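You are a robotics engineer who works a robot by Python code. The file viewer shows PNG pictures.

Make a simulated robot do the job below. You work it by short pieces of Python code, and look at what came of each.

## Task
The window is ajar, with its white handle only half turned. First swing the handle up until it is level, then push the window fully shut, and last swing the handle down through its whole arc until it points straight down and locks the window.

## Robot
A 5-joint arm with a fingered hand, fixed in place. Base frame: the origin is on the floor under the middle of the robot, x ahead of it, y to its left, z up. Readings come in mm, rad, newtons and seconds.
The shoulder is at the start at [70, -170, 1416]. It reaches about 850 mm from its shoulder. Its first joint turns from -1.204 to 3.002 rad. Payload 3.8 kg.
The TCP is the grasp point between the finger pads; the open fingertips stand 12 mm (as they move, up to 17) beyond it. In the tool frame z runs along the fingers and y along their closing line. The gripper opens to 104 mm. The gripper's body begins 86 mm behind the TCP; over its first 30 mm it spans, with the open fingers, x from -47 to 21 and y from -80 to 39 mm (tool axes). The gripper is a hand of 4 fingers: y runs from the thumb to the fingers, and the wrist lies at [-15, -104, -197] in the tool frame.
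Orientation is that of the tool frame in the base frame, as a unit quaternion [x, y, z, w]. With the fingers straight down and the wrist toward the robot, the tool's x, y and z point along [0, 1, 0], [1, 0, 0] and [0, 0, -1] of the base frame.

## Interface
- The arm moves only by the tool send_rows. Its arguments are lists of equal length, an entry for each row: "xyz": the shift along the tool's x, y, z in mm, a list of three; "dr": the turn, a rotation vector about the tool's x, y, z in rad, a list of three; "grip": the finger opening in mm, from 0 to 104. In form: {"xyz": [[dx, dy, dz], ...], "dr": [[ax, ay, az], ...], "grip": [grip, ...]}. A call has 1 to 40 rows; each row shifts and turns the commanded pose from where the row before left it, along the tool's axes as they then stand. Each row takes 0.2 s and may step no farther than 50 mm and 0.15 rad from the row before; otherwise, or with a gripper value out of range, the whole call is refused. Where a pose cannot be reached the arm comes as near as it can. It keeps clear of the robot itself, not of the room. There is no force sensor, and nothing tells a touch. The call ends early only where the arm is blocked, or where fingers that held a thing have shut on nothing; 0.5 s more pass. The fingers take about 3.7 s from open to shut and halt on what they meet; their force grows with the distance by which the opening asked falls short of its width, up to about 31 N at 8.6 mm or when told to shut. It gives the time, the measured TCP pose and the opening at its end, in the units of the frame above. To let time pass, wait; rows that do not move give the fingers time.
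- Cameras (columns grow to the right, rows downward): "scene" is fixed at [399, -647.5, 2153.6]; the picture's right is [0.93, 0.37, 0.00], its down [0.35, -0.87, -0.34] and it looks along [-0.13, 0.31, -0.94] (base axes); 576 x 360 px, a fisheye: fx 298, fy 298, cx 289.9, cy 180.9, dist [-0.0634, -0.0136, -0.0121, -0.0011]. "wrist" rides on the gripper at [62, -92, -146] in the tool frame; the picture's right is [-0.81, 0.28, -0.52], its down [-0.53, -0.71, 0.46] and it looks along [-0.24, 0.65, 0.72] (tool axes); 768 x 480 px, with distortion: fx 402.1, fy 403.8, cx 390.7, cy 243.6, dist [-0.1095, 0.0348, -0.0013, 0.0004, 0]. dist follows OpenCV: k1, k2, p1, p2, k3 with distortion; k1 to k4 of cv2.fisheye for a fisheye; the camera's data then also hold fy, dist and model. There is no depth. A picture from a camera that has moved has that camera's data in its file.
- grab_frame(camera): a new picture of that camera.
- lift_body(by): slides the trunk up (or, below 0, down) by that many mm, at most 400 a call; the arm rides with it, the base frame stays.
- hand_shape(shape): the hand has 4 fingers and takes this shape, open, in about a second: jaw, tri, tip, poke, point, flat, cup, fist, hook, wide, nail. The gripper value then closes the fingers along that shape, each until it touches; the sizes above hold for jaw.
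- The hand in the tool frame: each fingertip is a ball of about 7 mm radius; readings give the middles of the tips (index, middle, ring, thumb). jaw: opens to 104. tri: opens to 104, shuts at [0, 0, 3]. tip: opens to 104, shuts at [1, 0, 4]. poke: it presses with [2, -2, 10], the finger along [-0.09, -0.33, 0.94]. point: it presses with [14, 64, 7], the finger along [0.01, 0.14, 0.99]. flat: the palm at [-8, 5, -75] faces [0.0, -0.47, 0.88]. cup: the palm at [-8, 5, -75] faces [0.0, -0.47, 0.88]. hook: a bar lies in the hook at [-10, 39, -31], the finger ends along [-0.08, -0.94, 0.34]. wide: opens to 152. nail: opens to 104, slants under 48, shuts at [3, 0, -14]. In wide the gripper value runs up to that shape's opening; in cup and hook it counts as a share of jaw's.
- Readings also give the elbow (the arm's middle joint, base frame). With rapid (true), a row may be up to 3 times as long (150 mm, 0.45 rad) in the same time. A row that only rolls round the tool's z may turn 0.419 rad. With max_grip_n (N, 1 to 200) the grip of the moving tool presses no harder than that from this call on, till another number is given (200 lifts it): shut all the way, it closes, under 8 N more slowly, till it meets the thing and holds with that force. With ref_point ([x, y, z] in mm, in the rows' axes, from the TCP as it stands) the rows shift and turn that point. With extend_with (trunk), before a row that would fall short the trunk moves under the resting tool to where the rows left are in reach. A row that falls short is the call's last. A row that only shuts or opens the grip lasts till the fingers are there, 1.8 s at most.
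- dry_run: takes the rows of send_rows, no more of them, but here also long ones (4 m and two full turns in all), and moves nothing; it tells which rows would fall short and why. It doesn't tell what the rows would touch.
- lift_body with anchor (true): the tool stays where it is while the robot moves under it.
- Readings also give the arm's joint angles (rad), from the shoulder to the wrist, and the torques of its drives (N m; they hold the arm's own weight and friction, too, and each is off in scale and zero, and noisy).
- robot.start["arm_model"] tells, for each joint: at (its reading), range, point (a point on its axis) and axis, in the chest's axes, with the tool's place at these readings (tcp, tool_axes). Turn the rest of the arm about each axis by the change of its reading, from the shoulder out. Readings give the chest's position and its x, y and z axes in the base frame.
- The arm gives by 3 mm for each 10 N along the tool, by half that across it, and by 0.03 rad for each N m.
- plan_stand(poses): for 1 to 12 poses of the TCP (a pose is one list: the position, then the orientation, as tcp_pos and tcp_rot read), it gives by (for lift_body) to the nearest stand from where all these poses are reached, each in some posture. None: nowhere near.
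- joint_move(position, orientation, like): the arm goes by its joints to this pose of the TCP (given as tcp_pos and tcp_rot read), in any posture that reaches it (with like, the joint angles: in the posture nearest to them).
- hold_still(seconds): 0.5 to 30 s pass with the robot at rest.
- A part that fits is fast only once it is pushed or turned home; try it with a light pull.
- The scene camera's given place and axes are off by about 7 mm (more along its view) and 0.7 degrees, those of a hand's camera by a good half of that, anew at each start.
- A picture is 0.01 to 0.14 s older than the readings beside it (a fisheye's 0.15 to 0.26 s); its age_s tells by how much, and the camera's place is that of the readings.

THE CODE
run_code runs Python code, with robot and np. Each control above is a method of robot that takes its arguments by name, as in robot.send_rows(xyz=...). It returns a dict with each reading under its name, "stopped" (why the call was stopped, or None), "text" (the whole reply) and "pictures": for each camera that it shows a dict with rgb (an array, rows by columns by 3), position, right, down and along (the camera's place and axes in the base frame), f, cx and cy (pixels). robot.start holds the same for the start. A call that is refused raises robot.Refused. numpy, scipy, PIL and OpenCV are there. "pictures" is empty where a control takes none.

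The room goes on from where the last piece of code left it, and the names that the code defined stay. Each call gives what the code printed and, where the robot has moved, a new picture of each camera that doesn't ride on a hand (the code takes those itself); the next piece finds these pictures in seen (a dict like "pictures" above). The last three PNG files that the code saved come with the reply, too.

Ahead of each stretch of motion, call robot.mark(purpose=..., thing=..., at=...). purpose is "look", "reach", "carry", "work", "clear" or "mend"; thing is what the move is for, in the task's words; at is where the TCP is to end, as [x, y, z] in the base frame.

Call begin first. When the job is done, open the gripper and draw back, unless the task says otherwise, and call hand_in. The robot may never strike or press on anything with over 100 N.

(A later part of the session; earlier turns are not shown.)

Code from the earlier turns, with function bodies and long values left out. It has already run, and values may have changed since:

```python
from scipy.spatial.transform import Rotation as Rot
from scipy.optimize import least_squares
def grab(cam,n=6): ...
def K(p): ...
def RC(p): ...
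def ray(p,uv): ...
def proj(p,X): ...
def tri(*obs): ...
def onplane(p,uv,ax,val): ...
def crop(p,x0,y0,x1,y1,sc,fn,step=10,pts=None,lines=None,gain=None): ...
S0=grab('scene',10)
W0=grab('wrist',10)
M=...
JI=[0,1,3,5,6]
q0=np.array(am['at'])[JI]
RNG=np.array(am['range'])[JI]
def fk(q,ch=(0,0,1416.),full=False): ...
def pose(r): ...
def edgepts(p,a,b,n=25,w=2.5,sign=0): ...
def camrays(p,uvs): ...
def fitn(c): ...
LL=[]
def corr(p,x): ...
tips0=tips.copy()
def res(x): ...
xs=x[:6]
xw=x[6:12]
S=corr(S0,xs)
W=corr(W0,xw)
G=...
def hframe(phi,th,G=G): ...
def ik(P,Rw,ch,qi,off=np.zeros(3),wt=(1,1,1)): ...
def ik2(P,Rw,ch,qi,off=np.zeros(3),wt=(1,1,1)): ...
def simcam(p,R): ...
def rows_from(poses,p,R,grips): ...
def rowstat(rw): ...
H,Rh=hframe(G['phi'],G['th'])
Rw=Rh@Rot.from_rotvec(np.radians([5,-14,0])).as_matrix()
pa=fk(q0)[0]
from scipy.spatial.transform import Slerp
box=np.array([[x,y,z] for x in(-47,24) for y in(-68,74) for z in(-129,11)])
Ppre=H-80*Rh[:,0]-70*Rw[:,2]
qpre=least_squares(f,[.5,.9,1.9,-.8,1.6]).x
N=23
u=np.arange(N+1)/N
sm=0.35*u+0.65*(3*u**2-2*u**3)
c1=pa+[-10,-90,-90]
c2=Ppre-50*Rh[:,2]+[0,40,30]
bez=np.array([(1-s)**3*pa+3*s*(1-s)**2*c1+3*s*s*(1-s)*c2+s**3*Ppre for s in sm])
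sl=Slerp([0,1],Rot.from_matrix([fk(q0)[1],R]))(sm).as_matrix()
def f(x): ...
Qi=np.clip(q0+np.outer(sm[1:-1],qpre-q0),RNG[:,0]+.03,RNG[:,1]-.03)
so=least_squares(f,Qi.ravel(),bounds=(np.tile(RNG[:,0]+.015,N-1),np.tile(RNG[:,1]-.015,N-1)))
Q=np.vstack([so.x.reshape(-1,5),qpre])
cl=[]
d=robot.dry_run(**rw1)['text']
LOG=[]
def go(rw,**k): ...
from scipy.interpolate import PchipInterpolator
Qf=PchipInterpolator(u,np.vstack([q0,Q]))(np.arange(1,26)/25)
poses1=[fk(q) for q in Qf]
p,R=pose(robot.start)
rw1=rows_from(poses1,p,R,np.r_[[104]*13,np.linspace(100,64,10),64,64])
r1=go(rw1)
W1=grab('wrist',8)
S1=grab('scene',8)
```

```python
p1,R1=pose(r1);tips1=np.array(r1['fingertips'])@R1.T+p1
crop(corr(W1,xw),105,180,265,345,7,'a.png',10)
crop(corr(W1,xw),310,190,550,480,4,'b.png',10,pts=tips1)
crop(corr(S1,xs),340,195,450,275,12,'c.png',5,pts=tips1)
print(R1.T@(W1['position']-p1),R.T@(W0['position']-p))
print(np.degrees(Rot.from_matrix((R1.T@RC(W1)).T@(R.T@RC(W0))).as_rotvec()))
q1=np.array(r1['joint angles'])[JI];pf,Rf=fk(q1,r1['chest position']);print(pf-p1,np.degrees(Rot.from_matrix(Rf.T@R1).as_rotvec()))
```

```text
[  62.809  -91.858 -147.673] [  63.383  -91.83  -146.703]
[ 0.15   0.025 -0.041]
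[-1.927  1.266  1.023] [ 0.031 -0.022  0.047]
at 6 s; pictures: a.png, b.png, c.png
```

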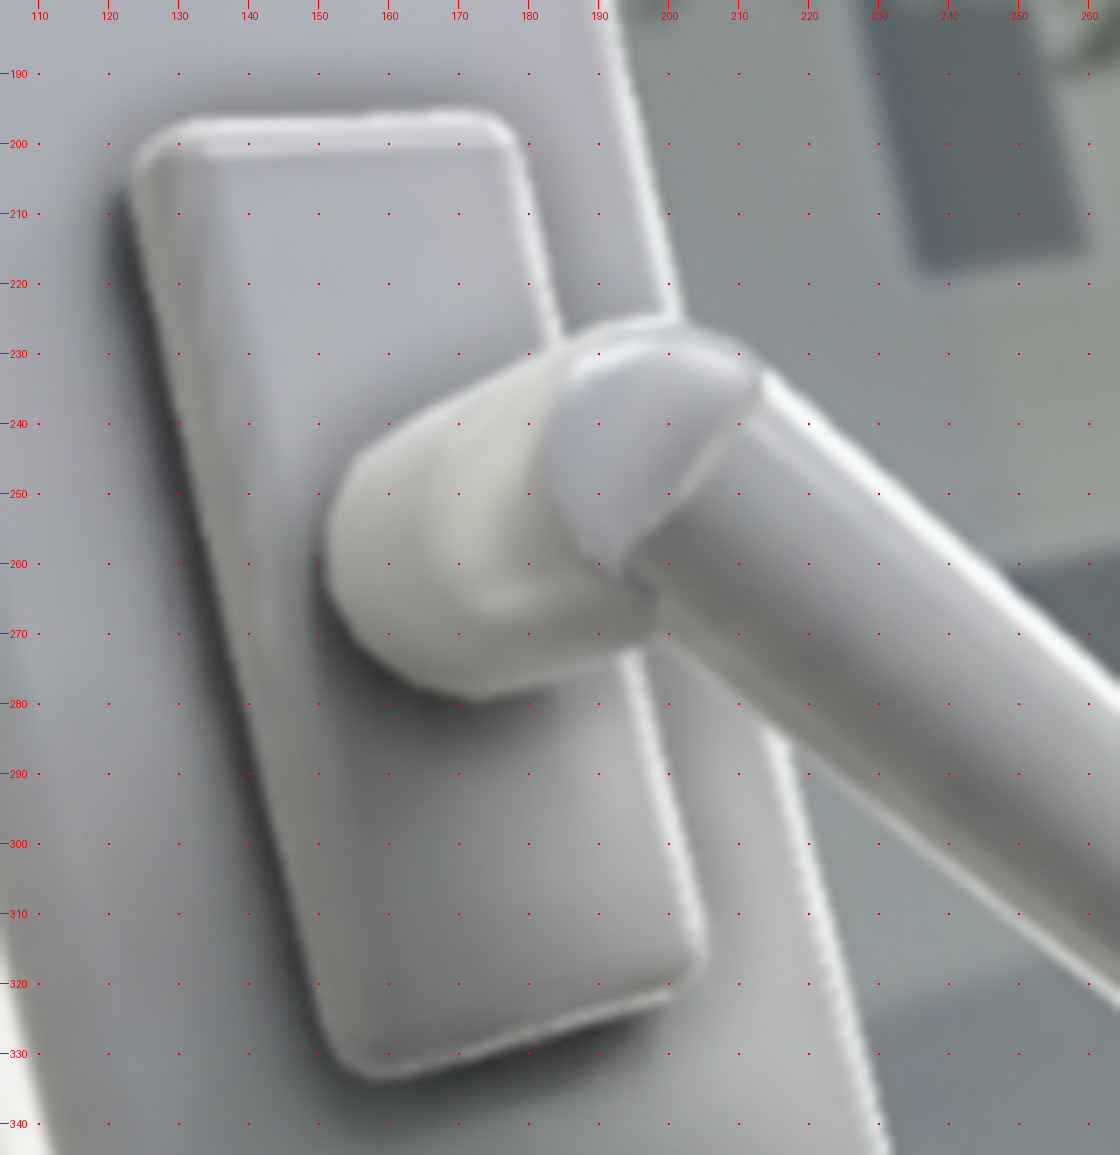

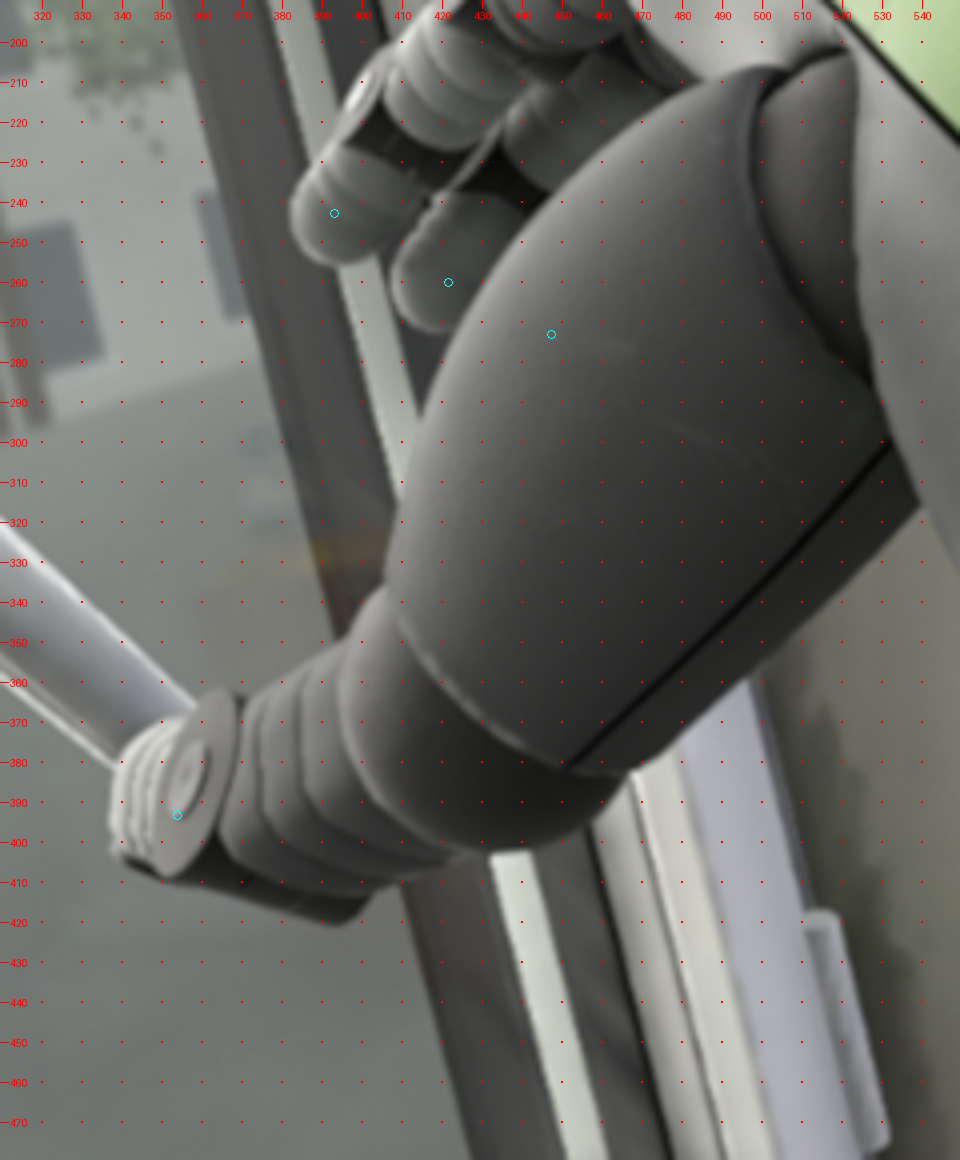

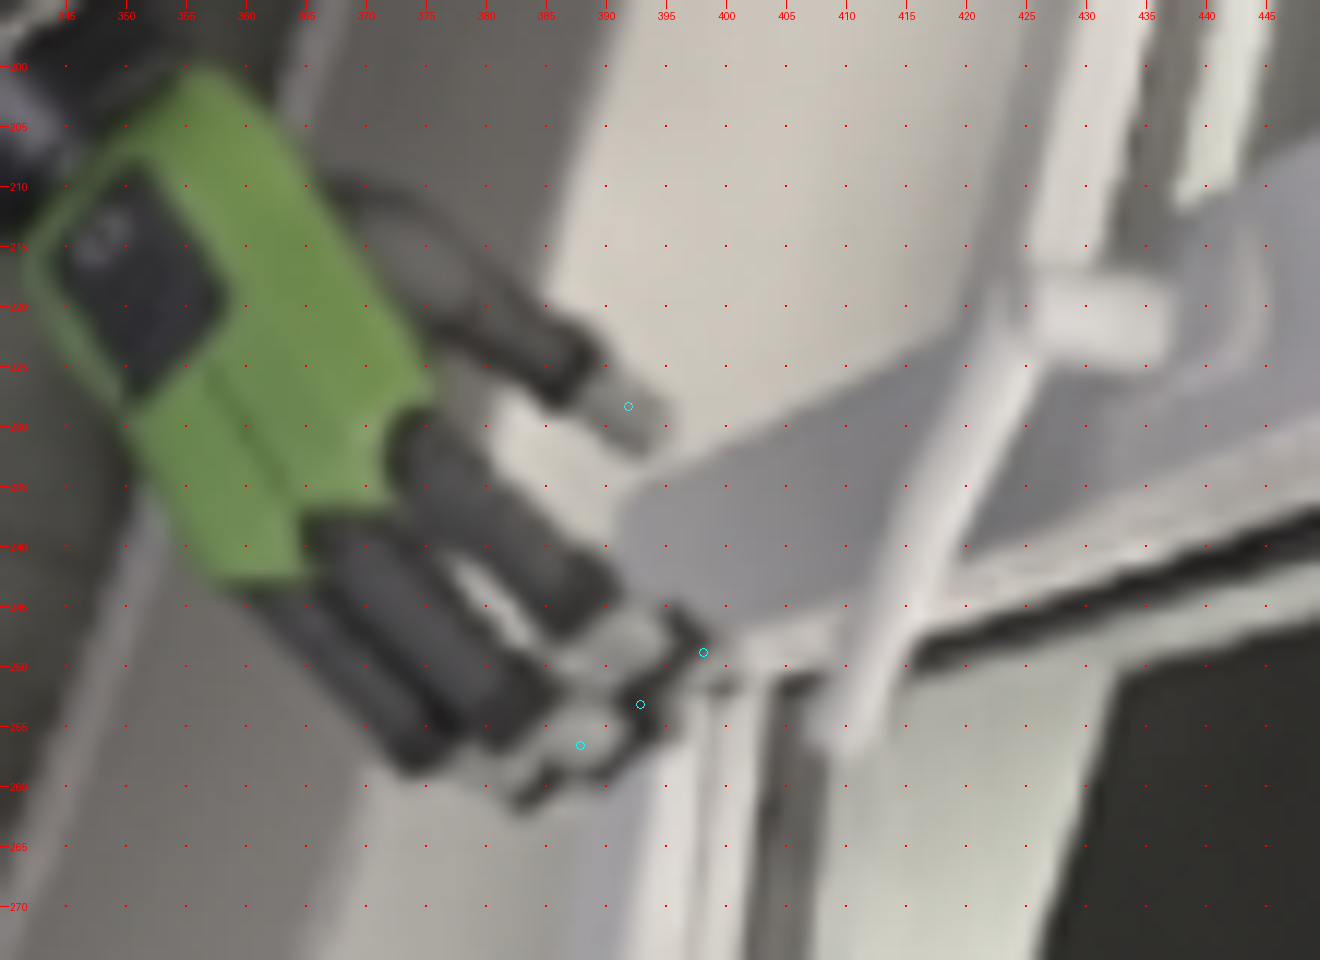

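```python
M1={'neck front':(199,246),'rose top':(155,200),'neck base':(170,259.5),'hinge top':(515,419),'hinge bot':(528,475)}
M['neck front']=((423.5,220.5),(480,406.5))
names=list(M);X0=np.array([tri((S,M[k][0]),(W,M[k][1]))[0] for k in names]);i1=[names.index(k) for k in M1]
for a,b,t in [((222,300),(269,476),'v'),((314,36),(394,345),'v'),((39,5),(148,475),'v')]:
    e=edgepts(W1,a,b);n,cr,sd=fitn(camrays(W1,e));print(len(cr),sd*400,np.degrees((RC(W1)@n)[2]));LL.append(('W1',cr,t))
def res(x):
    S=corr(S0,x[:6]);W=corr(W0,x[6:12]);Wb=corr(corr(W1,x[6:12]),x[14:20]);yaw,phi=x[12:14];X=x[20:].reshape(-1,3)
    r=[x[:3]/[5,5,8],x[3:6]/.009,x[6:9]/[3,3,5],x[9:12]/.005,x[14:17]/1.,x[17:20]/.003]
    for c,cr,t in LL:
        p={'S':S,'W':W,'W1':Wb}[c];n=RC(p)@np.linalg.svd(cr)[2][2];span=np.arccos(cr[0]@cr[-1])
        d={'v':[0,0,1],'y':[-np.sin(yaw),np.cos(yaw),0],'x':[np.cos(yaw),np.sin(yaw),0],'s':[-np.sin(phi),np.cos(phi),0]}[t]
        r.append([n@d/(0.001+0.0006/span)])
    r.append((proj(S,X)-[M[k][0] for k in names]).ravel()/.8);r.append((proj(W,X)-[M[k][1] for k in names]).ravel()/1)
    r.append([X[names.index('floor corner'),2]/3])
    r.append((proj(W,tips0[[0,1,3]])-[(405,218),(429,233),(342,441)]).ravel()/3)
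    r.append((proj(S,tips0[[2,3]])-[(466,117.5),(419,86)]).ravel()/1.5)
    r.append((proj(Wb,tips1[[0,1]])-[(394.5,243.5),(420,260)]).ravel()/3)
    r.append((proj(S,tips1[[3]])-[(392.5,229.5)]).ravel()/1.)
    r.append((proj(Wb,X[i1])-list(M1.values())).ravel()/1.5)
    return np.concatenate(r)
sol=least_squares(res,np.r_[xs,xw,0,.2,np.zeros(6),X0.ravel()],loss='cauchy',f_scale=2,x_scale='jac')
x=sol.x;xs=x[:6];xw=x[6:12];print(x[:3],np.degrees(x[3:6]),x[6:9],np.degrees(x[9:14]),x[14:20]);print(res(x))
P0=dict(zip(names,x[20:].reshape(-1,3)));phi0=x[13];yaw0=x[12]
n=np.array([np.cos(phi0),np.sin(phi0),0]);t=np.array([-np.sin(phi0),np.cos(phi0),0])
hg=(P0['hinge top']+P0['hinge bot'])/2
for k in P0:print(k,P0[k],'n',((P0[k]-hg)@n).round(1),'t',((P0[k]-hg)@t).round(1))
S=corr(S0,xs);W=corr(W0,xw);Wb=corr(corr(W1,xw),x[14:20])
def onpl(p,uv,P,n):
    o,d=ray(p,uv);return o+d*((P-o)@n)/(d@n)
for dn in[0,4,8]:
    Hc=P0['neck front']+dn*n
    E=np.array([onpl(Wb,uv,Hc,n)-Hc for uv in[(214,232.5),(264,277),(310,319.5),(357,365),(199,271.5),(264,323.5),(310,359.5),(338,381.5)]]);E=np.c_[E@t,E[:,2]]
    a1=np.polyfit(-E[:4,0],-E[:4,1],1);a2=np.polyfit(-E[4:,0],-E[4:,1],1);thm=(np.arctan(a1[0])+np.arctan(a2[0]))/2
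    print(dn,np.degrees(np.arctan([a1[0],a2[0]])),(E@np.array([[-np.cos(thm),-np.sin(thm)],[-np.sin(thm),np.cos(thm)]]).T).round(1).tolist())
# frame face and sash lip
zs=P0['frame corner'][2]
print([onplane(W,uv,2,zs) for uv in [(107.5,237.5),(200,291),(300,348),(339,369.5)]])
zb=P0['sash free'][2]
print([((onplane(W,uv,2,zb)-hg)@np.c_[n,t]) for uv in [(320.5,411),(322,402),(333.5,396),(336.5,372.5)]])
```

```text
25 0.09600108190863675 -0.3434405235989957
25 0.0706599287985574 -0.288536298220571
25 0.0324768212661165 0.1772273854204933
[-2.134 -7.294 -0.777] [-1.021 -0.255 -0.048] [2.004 6.335 1.47 ] [ 0.029 -0.069  0.095  0.    11.985] [-0.  0. -0. -0. -0.  0.]
[-0.427 -1.459 -0.097 -1.979 -0.495 -0.092  0.668  2.112  0.294  0.101 -0.24   0.331 -0.     0.    -0.    -0.    -0.     0.     0.028  0.748 -2.43   1.622
 -0.209  0.467 -1.804 -1.377 -0.121  0.234  2.175  9.989 -2.245  1.572 -0.471  0.911  0.006 -1.929 -1.92   1.369  0.21   0.061 -0.087 -0.018 -0.625 -0.135
  0.703  0.042  0.23   0.001 -0.027 -0.012 -0.237 -0.045 -0.45  -0.1    0.374  0.074  0.065  0.015  0.321  0.04   0.406  0.027 -0.875 -0.161  0.168  0.044
 -0.177 -0.006 -0.38   0.42   0.129 -0.169  0.911 -1.208 -0.74   1.352 -0.209  0.438  0.045 -0.045  0.106 -0.329  0.203 -0.635 -0.146  0.518 -0.027  0.09
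 -0.197  0.606 -0.246  0.749  0.492 -1.48  -0.128  0.279  0.108 -0.331  5.421  0.157  0.417  0.434  0.492  0.091 -0.219 -0.801 -0.17   0.177 -0.379 -0.421
 -0.224  0.515  0.054 -0.66  -1.087  1.029  5.591 -3.543  3.389 -2.747  2.925 -1.472  1.974  0.031  4.297]
sill corner [ 644.451  145.474 1073.273] n 73.6 t 937.3
sill wall [ 697.12   138.591 1089.878] n 123.7 t 919.6
reveal [ 700.01   114.611 1093.966] n 121.6 t 895.5
frame corner [ 779.306  113.494 1088.055] n 198.9 t 878.0
glass corner [ 818.335   68.427 1122.509] n 227.7 t 825.8
floor corner [683.568 328.886  16.262] n 150.0 t 1108.6
sash gasket hinge corner [ 792.899 -711.541 1177.964] n 40.9 t 68.1
sash inner corner [ 758.997 -720.465 1173.979] n 5.9 t 66.4
hinge top [ 764.733 -782.125 1237.532] n -1.3 t 4.9
hinge bot [ 769.388 -791.182 1145.368] n 1.3 t -4.9
neck front [ 643.096 -413.167 1513.72 ] n -43.7 t 391.1
neck base [ 674.479 -405.259 1515.575] n -11.4 t 392.3
tip [ 663.768 -487.136 1423.111] n -38.8 t 314.4
sash free [ 683.043 -374.401 1116.113] n 3.4 t 420.7
rose top [ 677.999 -404.651 1547.294] n -7.8 t 392.2
0 [51.335 49.414] [[-1.2, 13.1], [32.9, 13.8], [70.1, 13.3], [116.1, 11.2], [4.1, -6.9], [45.9, -6.0], [81.3, -5.4], [106.2, -5.2]]
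4 [51.335 49.414] [[-0.2, 15.5], [34.7, 16.2], [72.8, 15.7], [119.9, 13.6], [5.3, -4.9], [48.0, -4.1], [84.3, -3.4], [109.8, -3.2]]
8 [51.335 49.414] [[0.9, 17.9], [36.6, 18.6], [75.5, 18.1], [123.7, 15.9], [6.5, -3.0], [50.2, -2.1], [87.3, -1.5], [113.3, -1.3]]
[array([ 782.209,  114.242, 1088.055]), array([ 783.804,  -74.802, 1088.055]), array([ 783.167, -295.064, 1088.055]), array([ 782.896, -387.285, 1088.055])]
[array([  3.96 , 420.567]), array([ 20.371, 420.919]), array([ 36.468, 400.336]), array([ 81.803, 402.635])]
at 6 s; pictures: none, as the robot has not moved
```

```python
wts=np.ones(len(res(x)));wts[29]=0
for it in range(4):
    sol=least_squares(lambda d:res(x+d)*wts,np.zeros(len(x)),method='lm');x=x+sol.x
    rr=res(x);wts=1/np.sqrt(1+(rr/2)**2)
xs=x[:6];xw=x[6:12];print(x[:3],np.degrees(x[3:6]),x[6:9],np.degrees(x[9:14]),x[14:20]);print(res(x).round(1))
P0=dict(zip(names,x[20:].reshape(-1,3)));phi0=x[13];yaw0=x[12]
n=np.array([np.cos(phi0),np.sin(phi0),0]);t=np.array([-np.sin(phi0),np.cos(phi0),0])
hg=(P0['hinge top']+P0['hinge bot'])/2
for k in P0:print(k,P0[k],'n',((P0[k]-hg)@n).round(1),'t',((P0[k]-hg)@t).round(1))
S=corr(S0,xs);W=corr(W0,xw);Wb=corr(corr(W1,xw),x[14:20])
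for dn in[0,4,8]:
    Hc=P0['neck front']+dn*n
    E=np.array([onpl(Wb,uv,Hc,n)-Hc for uv in[(214,232.5),(264,277),(310,319.5),(357,365),(199,271.5),(264,323.5),(310,359.5),(338,381.5)]]);E=np.c_[E@t,E[:,2]]
    a1=np.polyfit(-E[:4,0],-E[:4,1],1);a2=np.polyfit(-E[4:,0],-E[4:,1],1);thm=(np.arctan(a1[0])+np.arctan(a2[0]))/2
    print(dn,np.degrees(np.arctan([a1[0],a2[0]])),(E@np.array([[-np.cos(thm),-np.sin(thm)],[-np.sin(thm),np.cos(thm)]]).T).round(1).tolist())
zs=P0['frame corner'][2]
print([onplane(W,uv,2,zs) for uv in [(107.5,237.5),(200,291),(300,348),(339,369.5)]])
zb=P0['sash free'][2]
print([((onplane(W,uv,2,zb)-hg)@np.c_[n,t]) for uv in [(320.5,411),(322,402),(333.5,396),(336.5,372.5)]])
```

```text
[-2.449 -9.142  1.721] [-1.012 -0.214  0.085] [ 2.123  5.862 -1.056] [-0.081  0.023  0.204  0.18  12.118] [-0.309  0.19  -0.267  0.    -0.001  0.001]
[-0.5 -1.8  0.2 -2.  -0.4  0.2  0.7  2.  -0.2 -0.3  0.1  0.7 -0.3  0.2 -0.3  0.1 -0.4  0.3 -0.   0.8  0.4  0.  -0.2  0.4 -0.5 -0.  -0.1  0.3 -0.2  6.9 -0.
 -0.3  0.3 -0.1  0.1 -0.6 -0.3 -0.6  0.3  0.1 -0.1 -0.  -1.1 -0.1  1.3  0.   0.5 -0.  -0.3  0.4 -0.3 -0.1 -0.7 -0.2  0.1  0.4  0.4 -0.3  0.8 -0.8  0.7  0.5
 -1.5 -0.2  0.2  0.  -0.2  0.4 -0.1  0.1  0.  -0.1  0.2 -0.3 -0.2  0.4 -0.1  0.2 -0.2 -0.2  0.1 -0.2  0.2 -0.4 -0.4  0.5  0.6 -0.1 -0.2 -0.  -0.   0.5  0.2
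 -0.6 -0.   0.1  0.6  0.3  0.  -0.2  0.5 -0.   0.5  0.2 -1.1 -0.5  0.   0.4 -0.2 -0.4 -0.3  0.5 -0.1 -0.4 -0.4  0.4 -0.  -0.5  0.3 -0.2  0.  -0.5 -0.2  0.3
  0.4]
sill corner [ 644.894  145.941 1073.628] n 80.4 t 933.9
sill wall [ 696.961  139.109 1089.614] n 129.8 t 916.3
reveal [ 698.706  115.545 1091.965] n 126.6 t 892.9
frame corner [ 780.581  113.287 1090.373] n 206.2 t 873.5
glass corner [ 818.24    68.004 1124.113] n 233.5 t 821.3
floor corner [685.607 333.731   0.121] n 159.6 t 1108.9
sash gasket hinge corner [ 788.042 -709.504 1183.267] n 40.7 t 67.5
sash inner corner [ 754.004 -718.227 1179.354] n 5.6 t 66.1
hinge top [ 760.684 -781.001 1240.565] n -1.0 t 3.3
hinge bot [ 764.083 -787.017 1154.579] n 1.0 t -3.3
neck front [ 640.631 -411.496 1517.703] n -40.8 t 389.8
neck base [ 672.811 -405.613 1517.64 ] n -8.1 t 388.8
tip [ 659.836 -486.629 1425.702] n -37.8 t 312.3
sash free [ 680.78  -374.133 1119.888] n 6.3 t 417.9
rose top [ 675.405 -405.291 1549.579] n -5.5 t 388.5
0 [51.495 49.574] [[1.4, 10.2], [35.4, 10.9], [72.5, 10.4], [118.4, 8.3], [6.7, -9.7], [48.4, -8.9], [83.7, -8.3], [108.5, -8.1]]
4 [51.495 49.574] [[2.5, 12.7], [37.3, 13.3], [75.3, 12.8], [122.2, 10.7], [7.9, -7.8], [50.6, -6.9], [86.7, -6.3], [112.1, -6.1]]
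8 [51.495 49.574] [[3.6, 15.1], [39.2, 15.7], [78.0, 15.2], [126.1, 13.0], [9.1, -5.8], [52.7, -5.0], [89.7, -4.3], [115.7, -4.1]]
[array([ 781.391,  113.561, 1090.373]), array([ 782.432,  -75.38 , 1090.373]), array([ 781.151, -295.566, 1090.373]), array([ 780.611, -387.771, 1090.373])]
[array([  6.44 , 417.823]), array([ 22.815, 418.088]), array([ 38.765, 397.463]), array([ 84.005, 399.517])]
at 6 s; pictures: none, as the robot has not moved
```

```python
G.update(hinge=hg[:2].copy(),t=389.4,n=-39.,z=1517.8,phi=phi0,th=np.radians(50.4))
RG=78.;OFF=np.array([0,0,-12.])
H,Rh=hframe(G['phi'],G['th']);print(H)
Rrel=Rot.from_rotvec(np.radians([8,-14,0])).as_matrix()
CH=(0,0,1416.)
qg,e=ik2(H-RG*Rh[:,0],Rh@Rrel,CH,qpre,OFF,(.7,1,1.5));pg,Rg=fk(qg);print(qg,pg,np.degrees(Rot.from_matrix(Rh.T@Rg).as_rotvec()))
cp,cR=poses1[-1];poses=[]
for s_ in [.12,.3,.5,.68,.83,.94,1]:
    qi=qpre+(qg-qpre)*s_;q,_=ik2(cp+(pg-cp)*s_,fk(qi)[1],CH,qi);poses.append(fk(q));print(q,(poses[-1][0]-H)@Rh)
rw=rows_from(poses,cp,cR,[64,64,60,56,52,48,48]);rowstat(rw)
d=robot.dry_run(**rw)['text'];print(d)
if d.startswith('every row'):
    robot.mark(purpose='reach',thing='white window handle',at=pg.tolist())
    r2=go(rw);cp,cR=poses[-1];qc=q
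    W2=grab('wrist',6);S2=grab('scene',8)
    p2,R2=pose(r2);tips2=np.array(r2['fingertips'])@R2.T+p2;print((tips2-H)@Rh)
    crop(corr(W2,xw),0,0,768,480,2,'w.png',20,pts=np.vstack([[H,H-40*Rh[:,0],H-80*Rh[:,0]],tips2]))
    crop(corr(S2,xs),370,195,480,275,12,'c.png',5,pts=np.vstack([[H,H-40*Rh[:,0],H-120*Rh[:,0]],tips2]))
```

```text
[ 642.504 -411.474 1517.8  ]
[ 0.604  0.844  1.74  -0.695  1.538] [ 664.623 -459.031 1455.159] [  2.604 -13.792  -0.667]
[ 0.467  1.091  1.99  -1.001  1.735] [-68.781   4.778 -54.135]
[ 0.501  1.03   1.944 -0.946  1.684] [-71.253   3.694 -40.681]
[ 0.533  0.971  1.89  -0.881  1.636] [-73.998   2.488 -25.731]
[ 0.559  0.922  1.839 -0.817  1.598] [-76.47    1.404 -12.277]
[ 0.58   0.884  1.794 -0.761  1.569] [-78.529   0.5    -1.065]
[ 0.596  0.858  1.759 -0.719  1.549] [-80.04   -0.163   7.157]
[ 0.604  0.844  1.74  -0.695  1.538] [-80.864  -0.525  11.642]
7 rows; max step 15.2 max turn 0.035
every row is in reach
fingertips at the last pose, as now bent (base frame): [[678.0, -482.0, 1484.0], [676.0, -494.0, 1471.0], [671.0, -505.0, 1461.0], [660.0, -428.0, 1429.0]]
None
time_s: 7.6
tcp_pos: [665.5, -458.5, 1455.1]
tcp_rot: [0.715, 0.306, 0.599, 0.191]
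opening: 48.6
shape: jaw
fingertips: [[5.7, 30.7, 3.5], [-10.9, 31.4, 3.7], [-26.4, 31.8, -0.3], [0.5, -32.5, 3.7]]
joint angles: [0.606, 0.84, 0.0, 1.74, 0.0, -0.693, 1.538]
joint torques: [11.34, 10.38, -0.1, 3.45, 0.0, 0.69, 0.1]
elbow: [224.3, -422.8, 1247.1]
joints allow a turn about the tool's z of: [0.349, -0.175]
trunk travel left (down, up): [-868.0, 72.0]
chest position: [-0.6, 0.6, 1416.5]
chest axes: [[1.0, 0.0, -0.0001], [0.0, 1.0, 0.0003], [0.0001, -0.0003, 1.0]]
[[ -75.852   29.594   18.836]
 [ -92.037   30.535   15.196]
 [-106.174   31.355    7.719]
 [ -81.199  -33.461   14.736]]
at 8 s; pictures: scene, w.png, c.png
```

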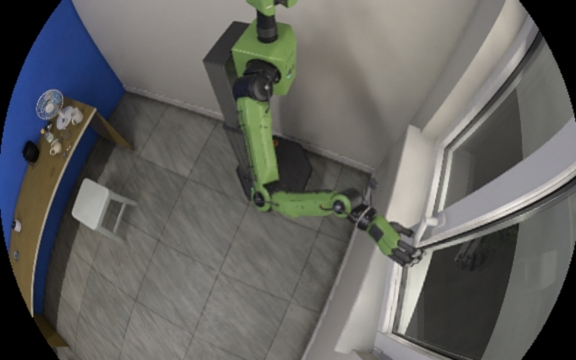

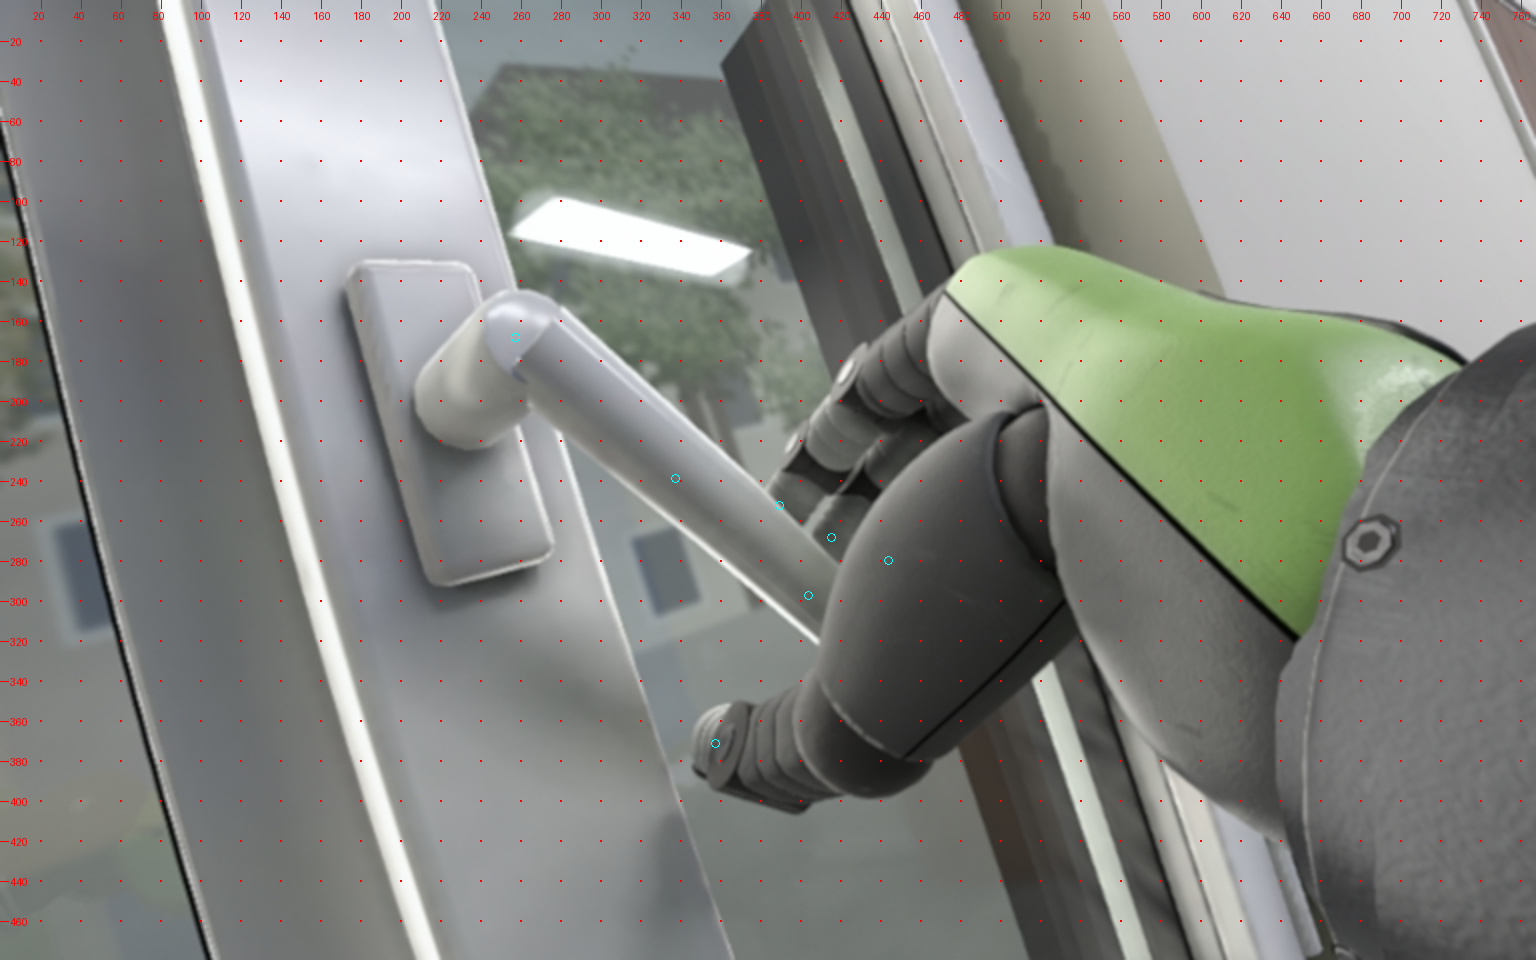

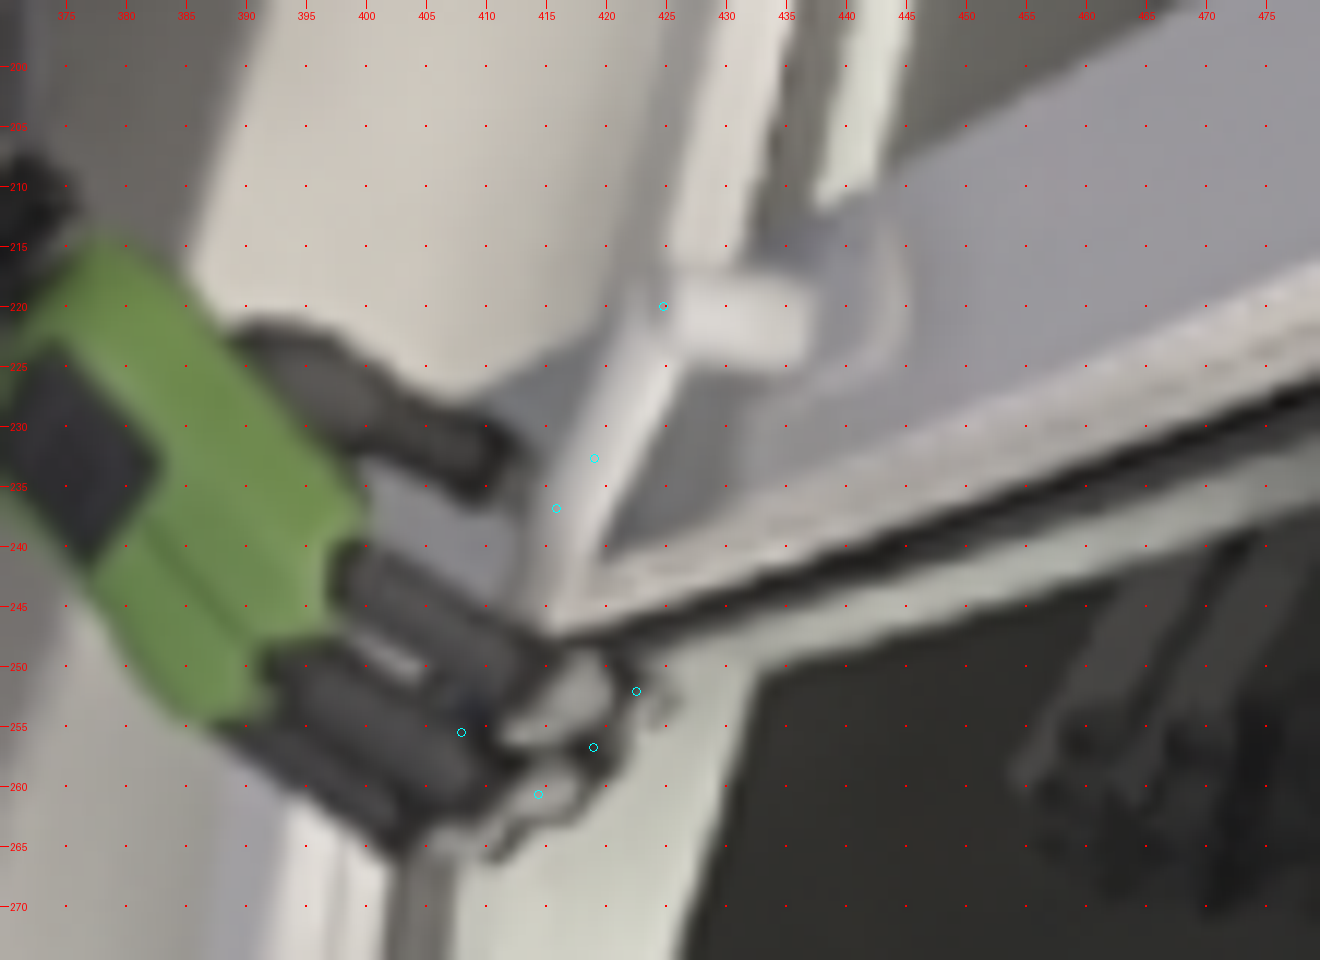

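```python
robot.mark(purpose='reach',thing='white window handle',at=pg.tolist())
r3=go(dict(xyz=[[0,0,0]],dr=[[0,0,0]],grip=[0]))
W3=grab('wrist',6);S3=grab('scene',8)
p3,R3=pose(r3);tips3=np.array(r3['fingertips'])@R3.T+p3;print((tips3-H)@Rh)
crop(corr(W3,xw),140,100,560,420,3.5,'w.png',20,pts=np.vstack([[H,H-40*Rh[:,0],H-80*Rh[:,0]],tips3]))
crop(corr(S3,xs),370,195,480,275,12,'c.png',5,pts=np.vstack([[H,H-40*Rh[:,0],H-120*Rh[:,0]],tips3]))
```

```text
None
time_s: 10.8
tcp_pos: [666.8, -457.9, 1453.6]
tcp_rot: [0.715, 0.306, 0.599, 0.191]
opening: 0.0
shape: jaw
fingertips: [[5.7, 4.4, 2.7], [-7.8, 1.0, 2.2], [-26.5, 10.0, 0.5], [-0.5, -3.4, 1.3]]
joint angles: [0.604, 0.841, 0.0, 1.742, 0.0, -0.696, 1.539]
joint torques: [18.3, 14.71, 0.16, 3.75, -0.03, 1.68, 0.27]
elbow: [224.3, -422.8, 1247.1]
joints allow a turn about the tool's z of: [0.175, -0.175]
trunk travel left (down, up): [-868.0, 72.0]
chest position: [1.7, -0.1, 1416.6]
chest axes: [[1.0, 0.0005, -0.0011], [-0.0005, 1.0, -0.0003], [0.0011, 0.0003, 1.0]]
[[ -76.723    2.165   18.173]
 [ -89.746   -1.004   14.376]
 [-107.497    8.347    8.806]
 [ -82.454   -5.467   14.988]]
at 11 s; pictures: scene, w.png, c.png
```

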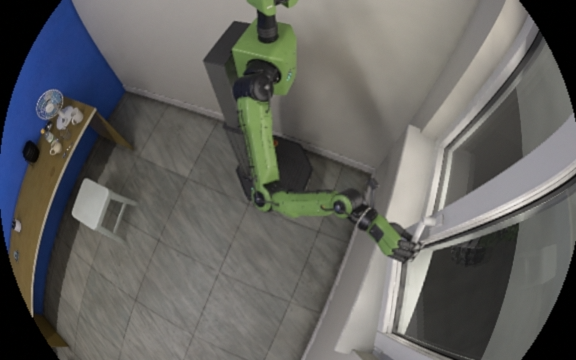

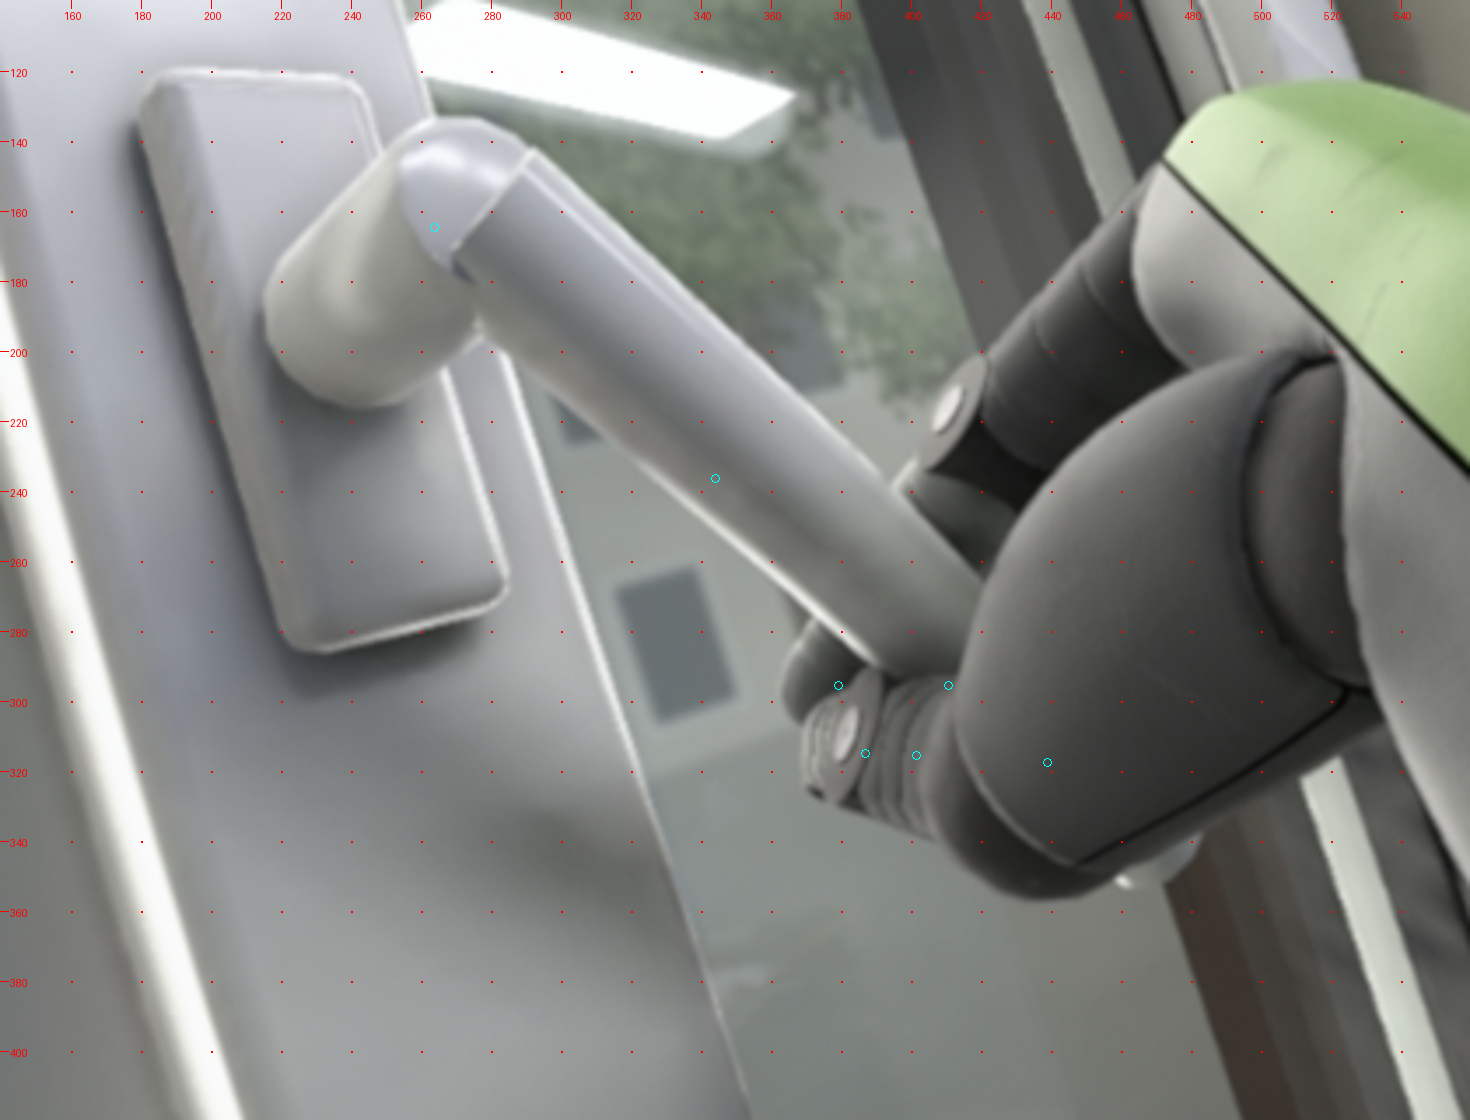

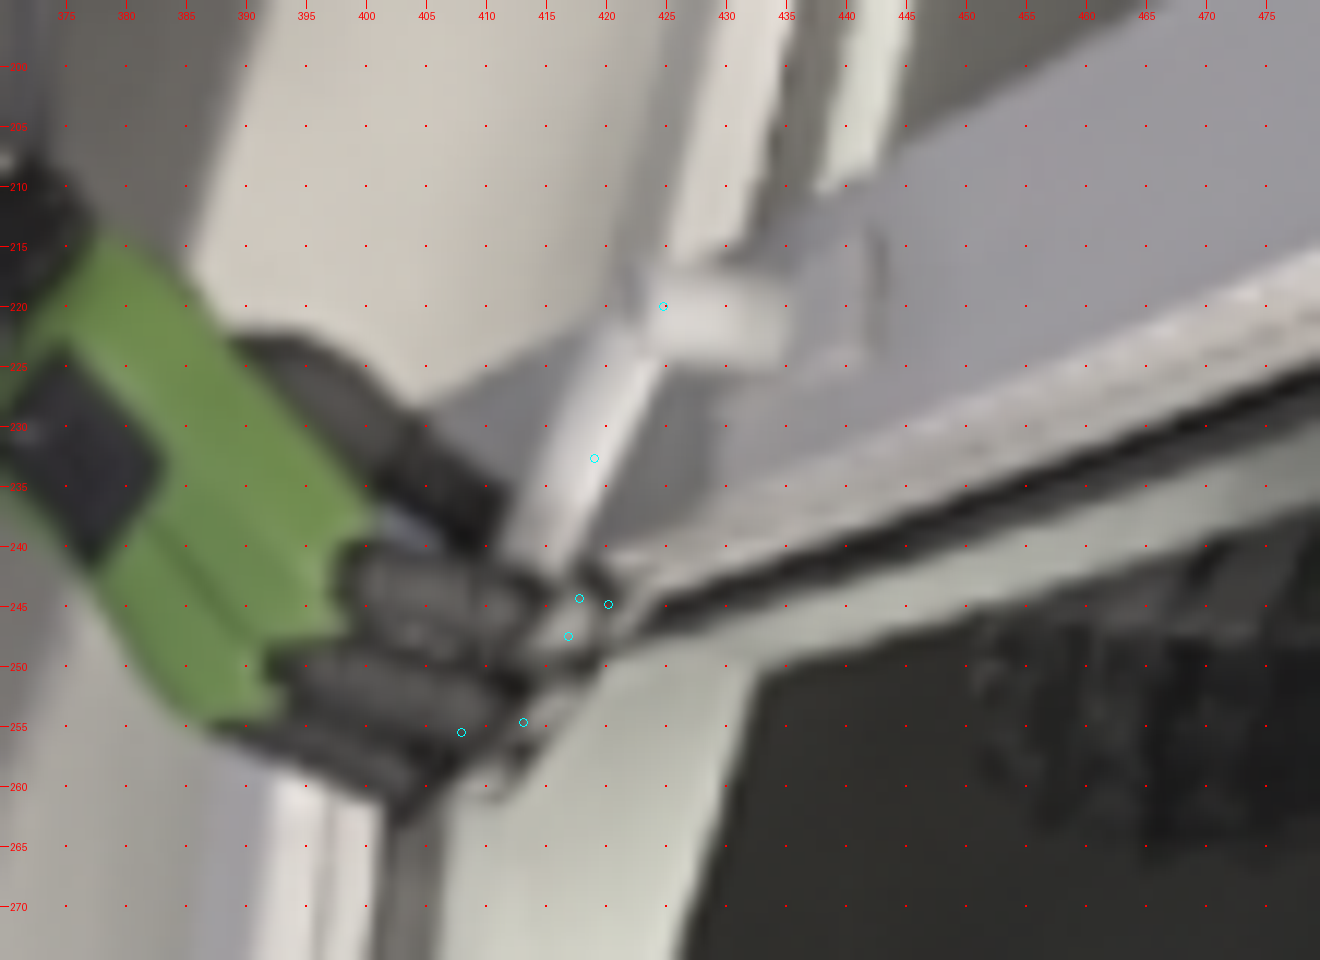

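```python
def sashphi(Wc,uv):
    f=lambda a:(proj(Wc,hframe(a[0],0)[0]-2*hframe(a[0],0)[1][:,2])[0]-uv)
    s=least_squares(f,[.1]);return s.x[0],s.fun
def leverang(Wc,phi,up,lo):
    Hc,Rr=hframe(phi,0);out=[]
    for a,b in(up,lo):
        e=edgepts(Wc,a,b,w=2);E=(np.array([onpl(Wc,uv,Hc,Rr[:,2]) for uv in e])-Hc)@Rr
        c=E[:,:2].mean(0);d=np.linalg.svd(E[:,:2]-c)[2][0];d*=np.sign(d@c);out.append((np.degrees(np.arctan2(-d[1],-d[0])),c@[d[1],-d[0]],len(e)))
    return round((out[0][0]+out[1][0])/2,2),np.array(out).round(1).tolist()
Wc=corr(W2,xw);ph,e=sashphi(Wc,(261,168));print(np.degrees(ph),e,leverang(Wc,ph,((290,161),(375,239)),((285,219),(400,315))))
Wc=corr(W3,xw);ph3,e=sashphi(Wc,(273.5,158.5));la=leverang(Wc,ph3,((300,148),(385,229)),((295,210),(365,268)));print(np.degrees(ph3),e,la)
H3,Rh3=hframe(ph3,np.radians(la[0]))
for r_ in[60,78,100,120]:print(r_,R3.T@(H3-r_*Rh3[:,0]-p3))
print('hub in tool',R3.T@(H3-p3),'by commanded',cR.T@(H3-78*Rh3[:,0]-cp))
# rough gravity model from the free-air readings
def Jac(q,pt=None):
    p,R,jp,ja=fk(q,full=True);P=p+R@(np.array([0,0,-18.]) if pt is None else pt)
    return np.array([np.cross(ja[i],P-jp[i]) for i in range(5)])/1000
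def gbasis(q):
    p,R,jp,ja=fk(q,full=True);B=np.zeros((5,3))
    for k,(P,last) in enumerate([(jp[2],2),(jp[3],3),(p+R@[-10,-40,-115],5)]):
        for i in range(last):B[i,k]=np.cross(ja[i],P-jp[i])[2]/1000*9.81
    return B
qq=lambda r:np.array(r['joint angles'])[JI];tq=lambda r:np.array(r['joint torques'])[JI]
free=[robot.start,r1,r2];A=np.vstack([gbasis(qq(r)) for r in free]);b=np.concatenate([tq(r) for r in free]);gm=np.linalg.lstsq(A,b,rcond=None)[0];print(gm,(A@gm-b).reshape(3,5))
def force(r):
    q=qq(r);dt=tq(r)-gbasis(q)@gm;F=np.linalg.lstsq(Jac(q),dt,rcond=None)[0];return F.round(1),(Jac(q)@F-dt).round(1)
print(force(r2),force(r3),force(r3)[0]@Rh3)
```

```text
12.084777863401152 [-1.467 -1.869] (np.float64(49.47), [[49.5, 13.3, 25.0], [49.4, -9.5, 25.0]])
Traceback (most recent call last):
  File "code18", line 11, in <module>
    Wc=corr(W3,xw);ph3,e=sashphi(Wc,(273.5,158.5));la=leverang(Wc,ph3,((300,148),(385,229)),((295,210),(365,268)));print(np.degrees(ph3),e,la)
                                                      ~~~~~~~~^^^^^^^^^^^^^^^^^^^^^^^^^^^^^^^^^^^^^^^^^^^^^^^^^^^^
  File "code18", line 7, in leverang
    e=edgepts(Wc,a,b,w=2);E=(np.array([onpl(Wc,uv,Hc,Rr[:,2]) for uv in e])-Hc)@Rr
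                             ~~~~~~~~~~~~~~~~~~~~~~~~~~~~~~~~~~~~~~~~~~~~~~^~~
ValueError: operands could not be broadcast together with shapes (0,) (3,)
at 11 s; pictures: none, as the robot has not moved
```

```python
def leverang(Wc,phi,up,lo):
    Hc,Rr=hframe(phi,0);out=[]
    for e in(up,lo):
        E=(np.array([onpl(Wc,uv,Hc,Rr[:,2]) for uv in e])-Hc)@Rr
        c=E[:,:2].mean(0);d=np.linalg.svd(E[:,:2]-c)[2][0];d*=np.sign(d@c);out.append((np.degrees(np.arctan2(-d[1],-d[0])),c@[d[1],-d[0]]))
    return round((out[0][0]+out[1][0])/2,2),np.array(out).round(1).tolist()
Wc=corr(W3,xw);ph3,e=sashphi(Wc,(273.5,158.5));la=leverang(Wc,ph3,((294,142),(340,185.5),(395,238)),((290,207),(340,248),(388,288.5)));print(np.degrees(ph3),e,la)
H3,Rh3=hframe(ph3,np.radians(la[0]))
for r_ in[60,78,100,120]:print(r_,R3.T@(H3-r_*Rh3[:,0]-p3))
print('hub in tool',R3.T@(H3-p3),'by commanded',cR.T@(H3-78*Rh3[:,0]-cp))
print('tip',(onpl(Wc,(474,348),H3,Rh3[:,2])-H3)@Rh3)
print('cam in tool',R2.T@(W2['position']-p2),R3.T@(W3['position']-p3),np.degrees(Rot.from_matrix(RC(W2).T@RC(W3)).as_rotvec()))
def Jac(q,pt=None):
    p,R,jp,ja=fk(q,full=True);P=p+R@(np.array([0,0,-18.]) if pt is None else pt)
    return np.array([np.cross(ja[i],P-jp[i]) for i in range(5)])/1000
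def gbasis(q):
    p,R,jp,ja=fk(q,full=True);B=np.zeros((5,3))
    for k,(P,last) in enumerate([(jp[2],2),(jp[3],3),(p+R@[-10,-40,-115],5)]):
        for i in range(last):B[i,k]=np.cross(ja[i],P-jp[i])[2]/1000*9.81
    return B
qq=lambda r:np.array(r['joint angles'])[JI];tq=lambda r:np.array(r['joint torques'])[JI]
free=[robot.start,r1,r2];A=np.vstack([gbasis(qq(r)) for r in free]);b=np.concatenate([tq(r) for r in free]);gm=np.linalg.lstsq(A,b,rcond=None)[0];print(gm,(A@gm-b).reshape(3,5))
def force(r):
    q=qq(r);dt=tq(r)-gbasis(q)@gm;F=np.linalg.lstsq(Jac(q),dt,rcond=None)[0];return F.round(1),(Jac(q)@F-dt).round(1)
print(force(r2),force(r3),force(r3)[0]@Rh3)
```

```text
12.682178855445411 [-1.016 -1.332] (np.float64(49.31), [[49.9, 14.2], [48.7, -9.9]])
60 [ 16.696   2.695 -22.11 ]
78 [ -0.781   2.973 -17.812]
100 [-22.142   3.313 -12.559]
120 [-41.561   3.622  -7.784]
hub in tool [ 74.953   1.769 -36.436] by commanded [ -1.056   1.636 -15.25 ]
tip [-123.154   -3.589   -0.   ]
cam in tool [  62.005  -92.728 -146.766] [  64.031  -91.814 -145.414] [-0.091 -0.013 -0.045]
[2.961 0.696 1.037] [[-0.003 -0.597  0.143 -0.01  -0.059]
 [-0.446  0.336 -0.11   0.039  0.021]
 [ 0.535 -0.697 -0.182  0.106 -0.083]]
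(array([-5.5, -0.2, -1.3]), array([ 0. , -0. ,  0. , -0.1, -0.1])) (array([ 0.5, -8. , 11.3]), array([ 0.1, -0.1,  0. , -0.2,  0. ])) [ 3.408 13.368 -1.269]
at 11 s; pictures: none, as the robot has not moved
```

```python
th3=np.radians(49.6);H3,Rh3=hframe(ph3,th3);OFF=cR.T@(H3-RG*Rh3[:,0]-cp);print(OFF)
def ease(n):
    u=np.arange(1,n+1)/n;return .4*u+.6*(3*u**2-2*u**3)
def hpath(phs,ths,q,OFF,Rrel=Rrel,dn=None,show=True):
    ps=[]
    for i,(ph,th) in enumerate(zip(phs,ths)):
        Hh,Rr=hframe(ph,th);q,e=ik2(Hh-RG*Rr[:,0]+(0 if dn is None else dn[i])*Rr[:,2],Rr@Rrel,CH,q,OFF,(.7,1,1.5));ps.append(fk(q))
        if show:print(np.degrees([ph,th]).round(1),q,ps[-1][0].round(1),np.degrees(Rot.from_matrix(Rr.T@ps[-1][1]).as_rotvec()).round(1))
    return ps,q
s_=ease(13);poses,q=hpath([ph3]*13,th3+(np.radians(-1)-th3)*s_,qc,OFF)
rw=rows_from(poses,cp,cR,0);rowstat(rw)
d=robot.dry_run(**rw)['text'];print(d)
def look(r,ph,th):
    Wn=grab('wrist',6);Sn=grab('scene',8);p,R=pose(r);tp=np.array(r['fingertips'])@R.T+p;Hh,Rr=hframe(ph,th)
    print('force',force(r),force(r)[0]@Rr,'pos err',(p-cp).round(1),np.degrees(Rot.from_matrix(cR.T@R).as_rotvec()).round(2))
    crop(corr(Wn,xw),0,0,768,480,2,'w.png',20,pts=[Hh,Hh-40*Rr[:,0],Hh-80*Rr[:,0],Hh-120*Rr[:,0]])
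    crop(corr(Sn,xs),370,180,520,300,9,'c.png',10,pts=[Hh,Hh-40*Rr[:,0],Hh-120*Rr[:,0]])
    return Wn,Sn
if d.startswith('every row'):
    robot.mark(purpose='work',thing='white window handle: swing up to level',at=poses[-1][0].tolist())
    r4=go(rw);cp,cR=poses[-1];qc=q
    W4,S4=look(r4,ph3,0)
```

```text
[ -1.057   1.241 -15.234]
[12.7 47.5] [ 0.597  0.856  1.723 -0.641  1.513] [ 665.1 -461.1 1457. ] [  2.7 -13.8  -0.6]
[12.7 44.6] [ 0.597  0.865  1.706 -0.595  1.479] [ 665.7 -464.1 1459.8] [  3.  -13.9  -0.6]
[12.7 40.8] [ 0.599  0.875  1.683 -0.539  1.434] [ 666.5 -467.6 1463.4] [  3.4 -14.   -0.5]
[12.7 36.5] [ 0.603  0.884  1.656 -0.475  1.379] [ 667.3 -471.4 1468. ] [  3.7 -14.1  -0.5]
[12.7 31.8] [ 0.609  0.892  1.626 -0.404  1.317] [ 668.2 -475.2 1473.3] [  3.9 -14.2  -0.4]
[12.7 26.8] [ 0.618  0.897  1.594 -0.33   1.248] [ 669.  -478.7 1479.3] [  3.9 -14.4  -0.4]
[12.7 21.8] [ 0.63   0.899  1.561 -0.255  1.175] [ 669.7 -481.8 1485.8] [  3.6 -14.6  -0.4]
[12.7 16.8] [ 0.644  0.899  1.527 -0.179  1.1  ] [ 670.3 -484.4 1492.4] [  3.1 -14.9  -0.3]
[12.7 12.1] [ 0.659  0.896  1.494 -0.107  1.026] [ 670.7 -486.3 1499. ] [  2.4 -15.3  -0.3]
[12.7  7.8] [ 0.674  0.89   1.464 -0.041  0.956] [ 671.  -487.6 1505.2] [  1.6 -15.8  -0.3]
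[12.7  4. ] [0.688 0.884 1.438 0.016 0.894] [ 671.2 -488.4 1510.6] [  0.8 -16.5  -0.2]
[12.7  1.1] [0.7   0.879 1.417 0.06  0.843] [ 671.2 -488.9 1515. ] [  0.1 -17.1  -0.1]
[12.7 -1. ] [0.709 0.874 1.404 0.089 0.807] [ 671.2 -489.  1518.1] [ -0.4 -17.7   0. ]
13 rows; max step 7.2 max turn 0.089
every row is in reach
fingertips at the last pose, as now bent (base frame): [[675.0, -482.0, 1522.0], [673.0, -497.0, 1519.0], [669.0, -515.0, 1529.0], [673.0, -488.0, 1515.0]]
None
time_s: 14.0
tcp_pos: [681.4, -485.3, 1509.6]
tcp_rot: [0.517, 0.479, 0.477, 0.525]
opening: 1.2
shape: jaw
fingertips: [[5.7, -1.6, 2.1], [-10.9, -3.6, -1.5], [-26.9, 1.0, -1.8], [2.2, -8.7, 1.9]]
joint angles: [0.714, 0.85, 0.0, 1.386, 0.0, 0.098, 0.789]
joint torques: [29.96, 23.21, -0.59, 6.67, -0.06, 1.44, -0.14]
elbow: [239.6, -423.6, 1266.3]
joints allow a turn about the tool's z of: [0.0, 0.0]
trunk travel left (down, up): [-868.0, 72.0]
chest position: [4.1, 2.0, 1416.2]
chest axes: [[1.0, 0.0002, -0.0028], [-0.0002, 1.0, -0.0013], [0.0028, 0.0013, 1.0]]
force (array([ -5. , -18.1,  28.4]), array([ 0. , -0. , -0. ,  0. ,  0.1])) [-16.561  28.4    -8.852] pos err [10.2  3.7 -8.5] [0.3  0.07 0.33]
at 14 s; pictures: scene, w.png, c.png
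```

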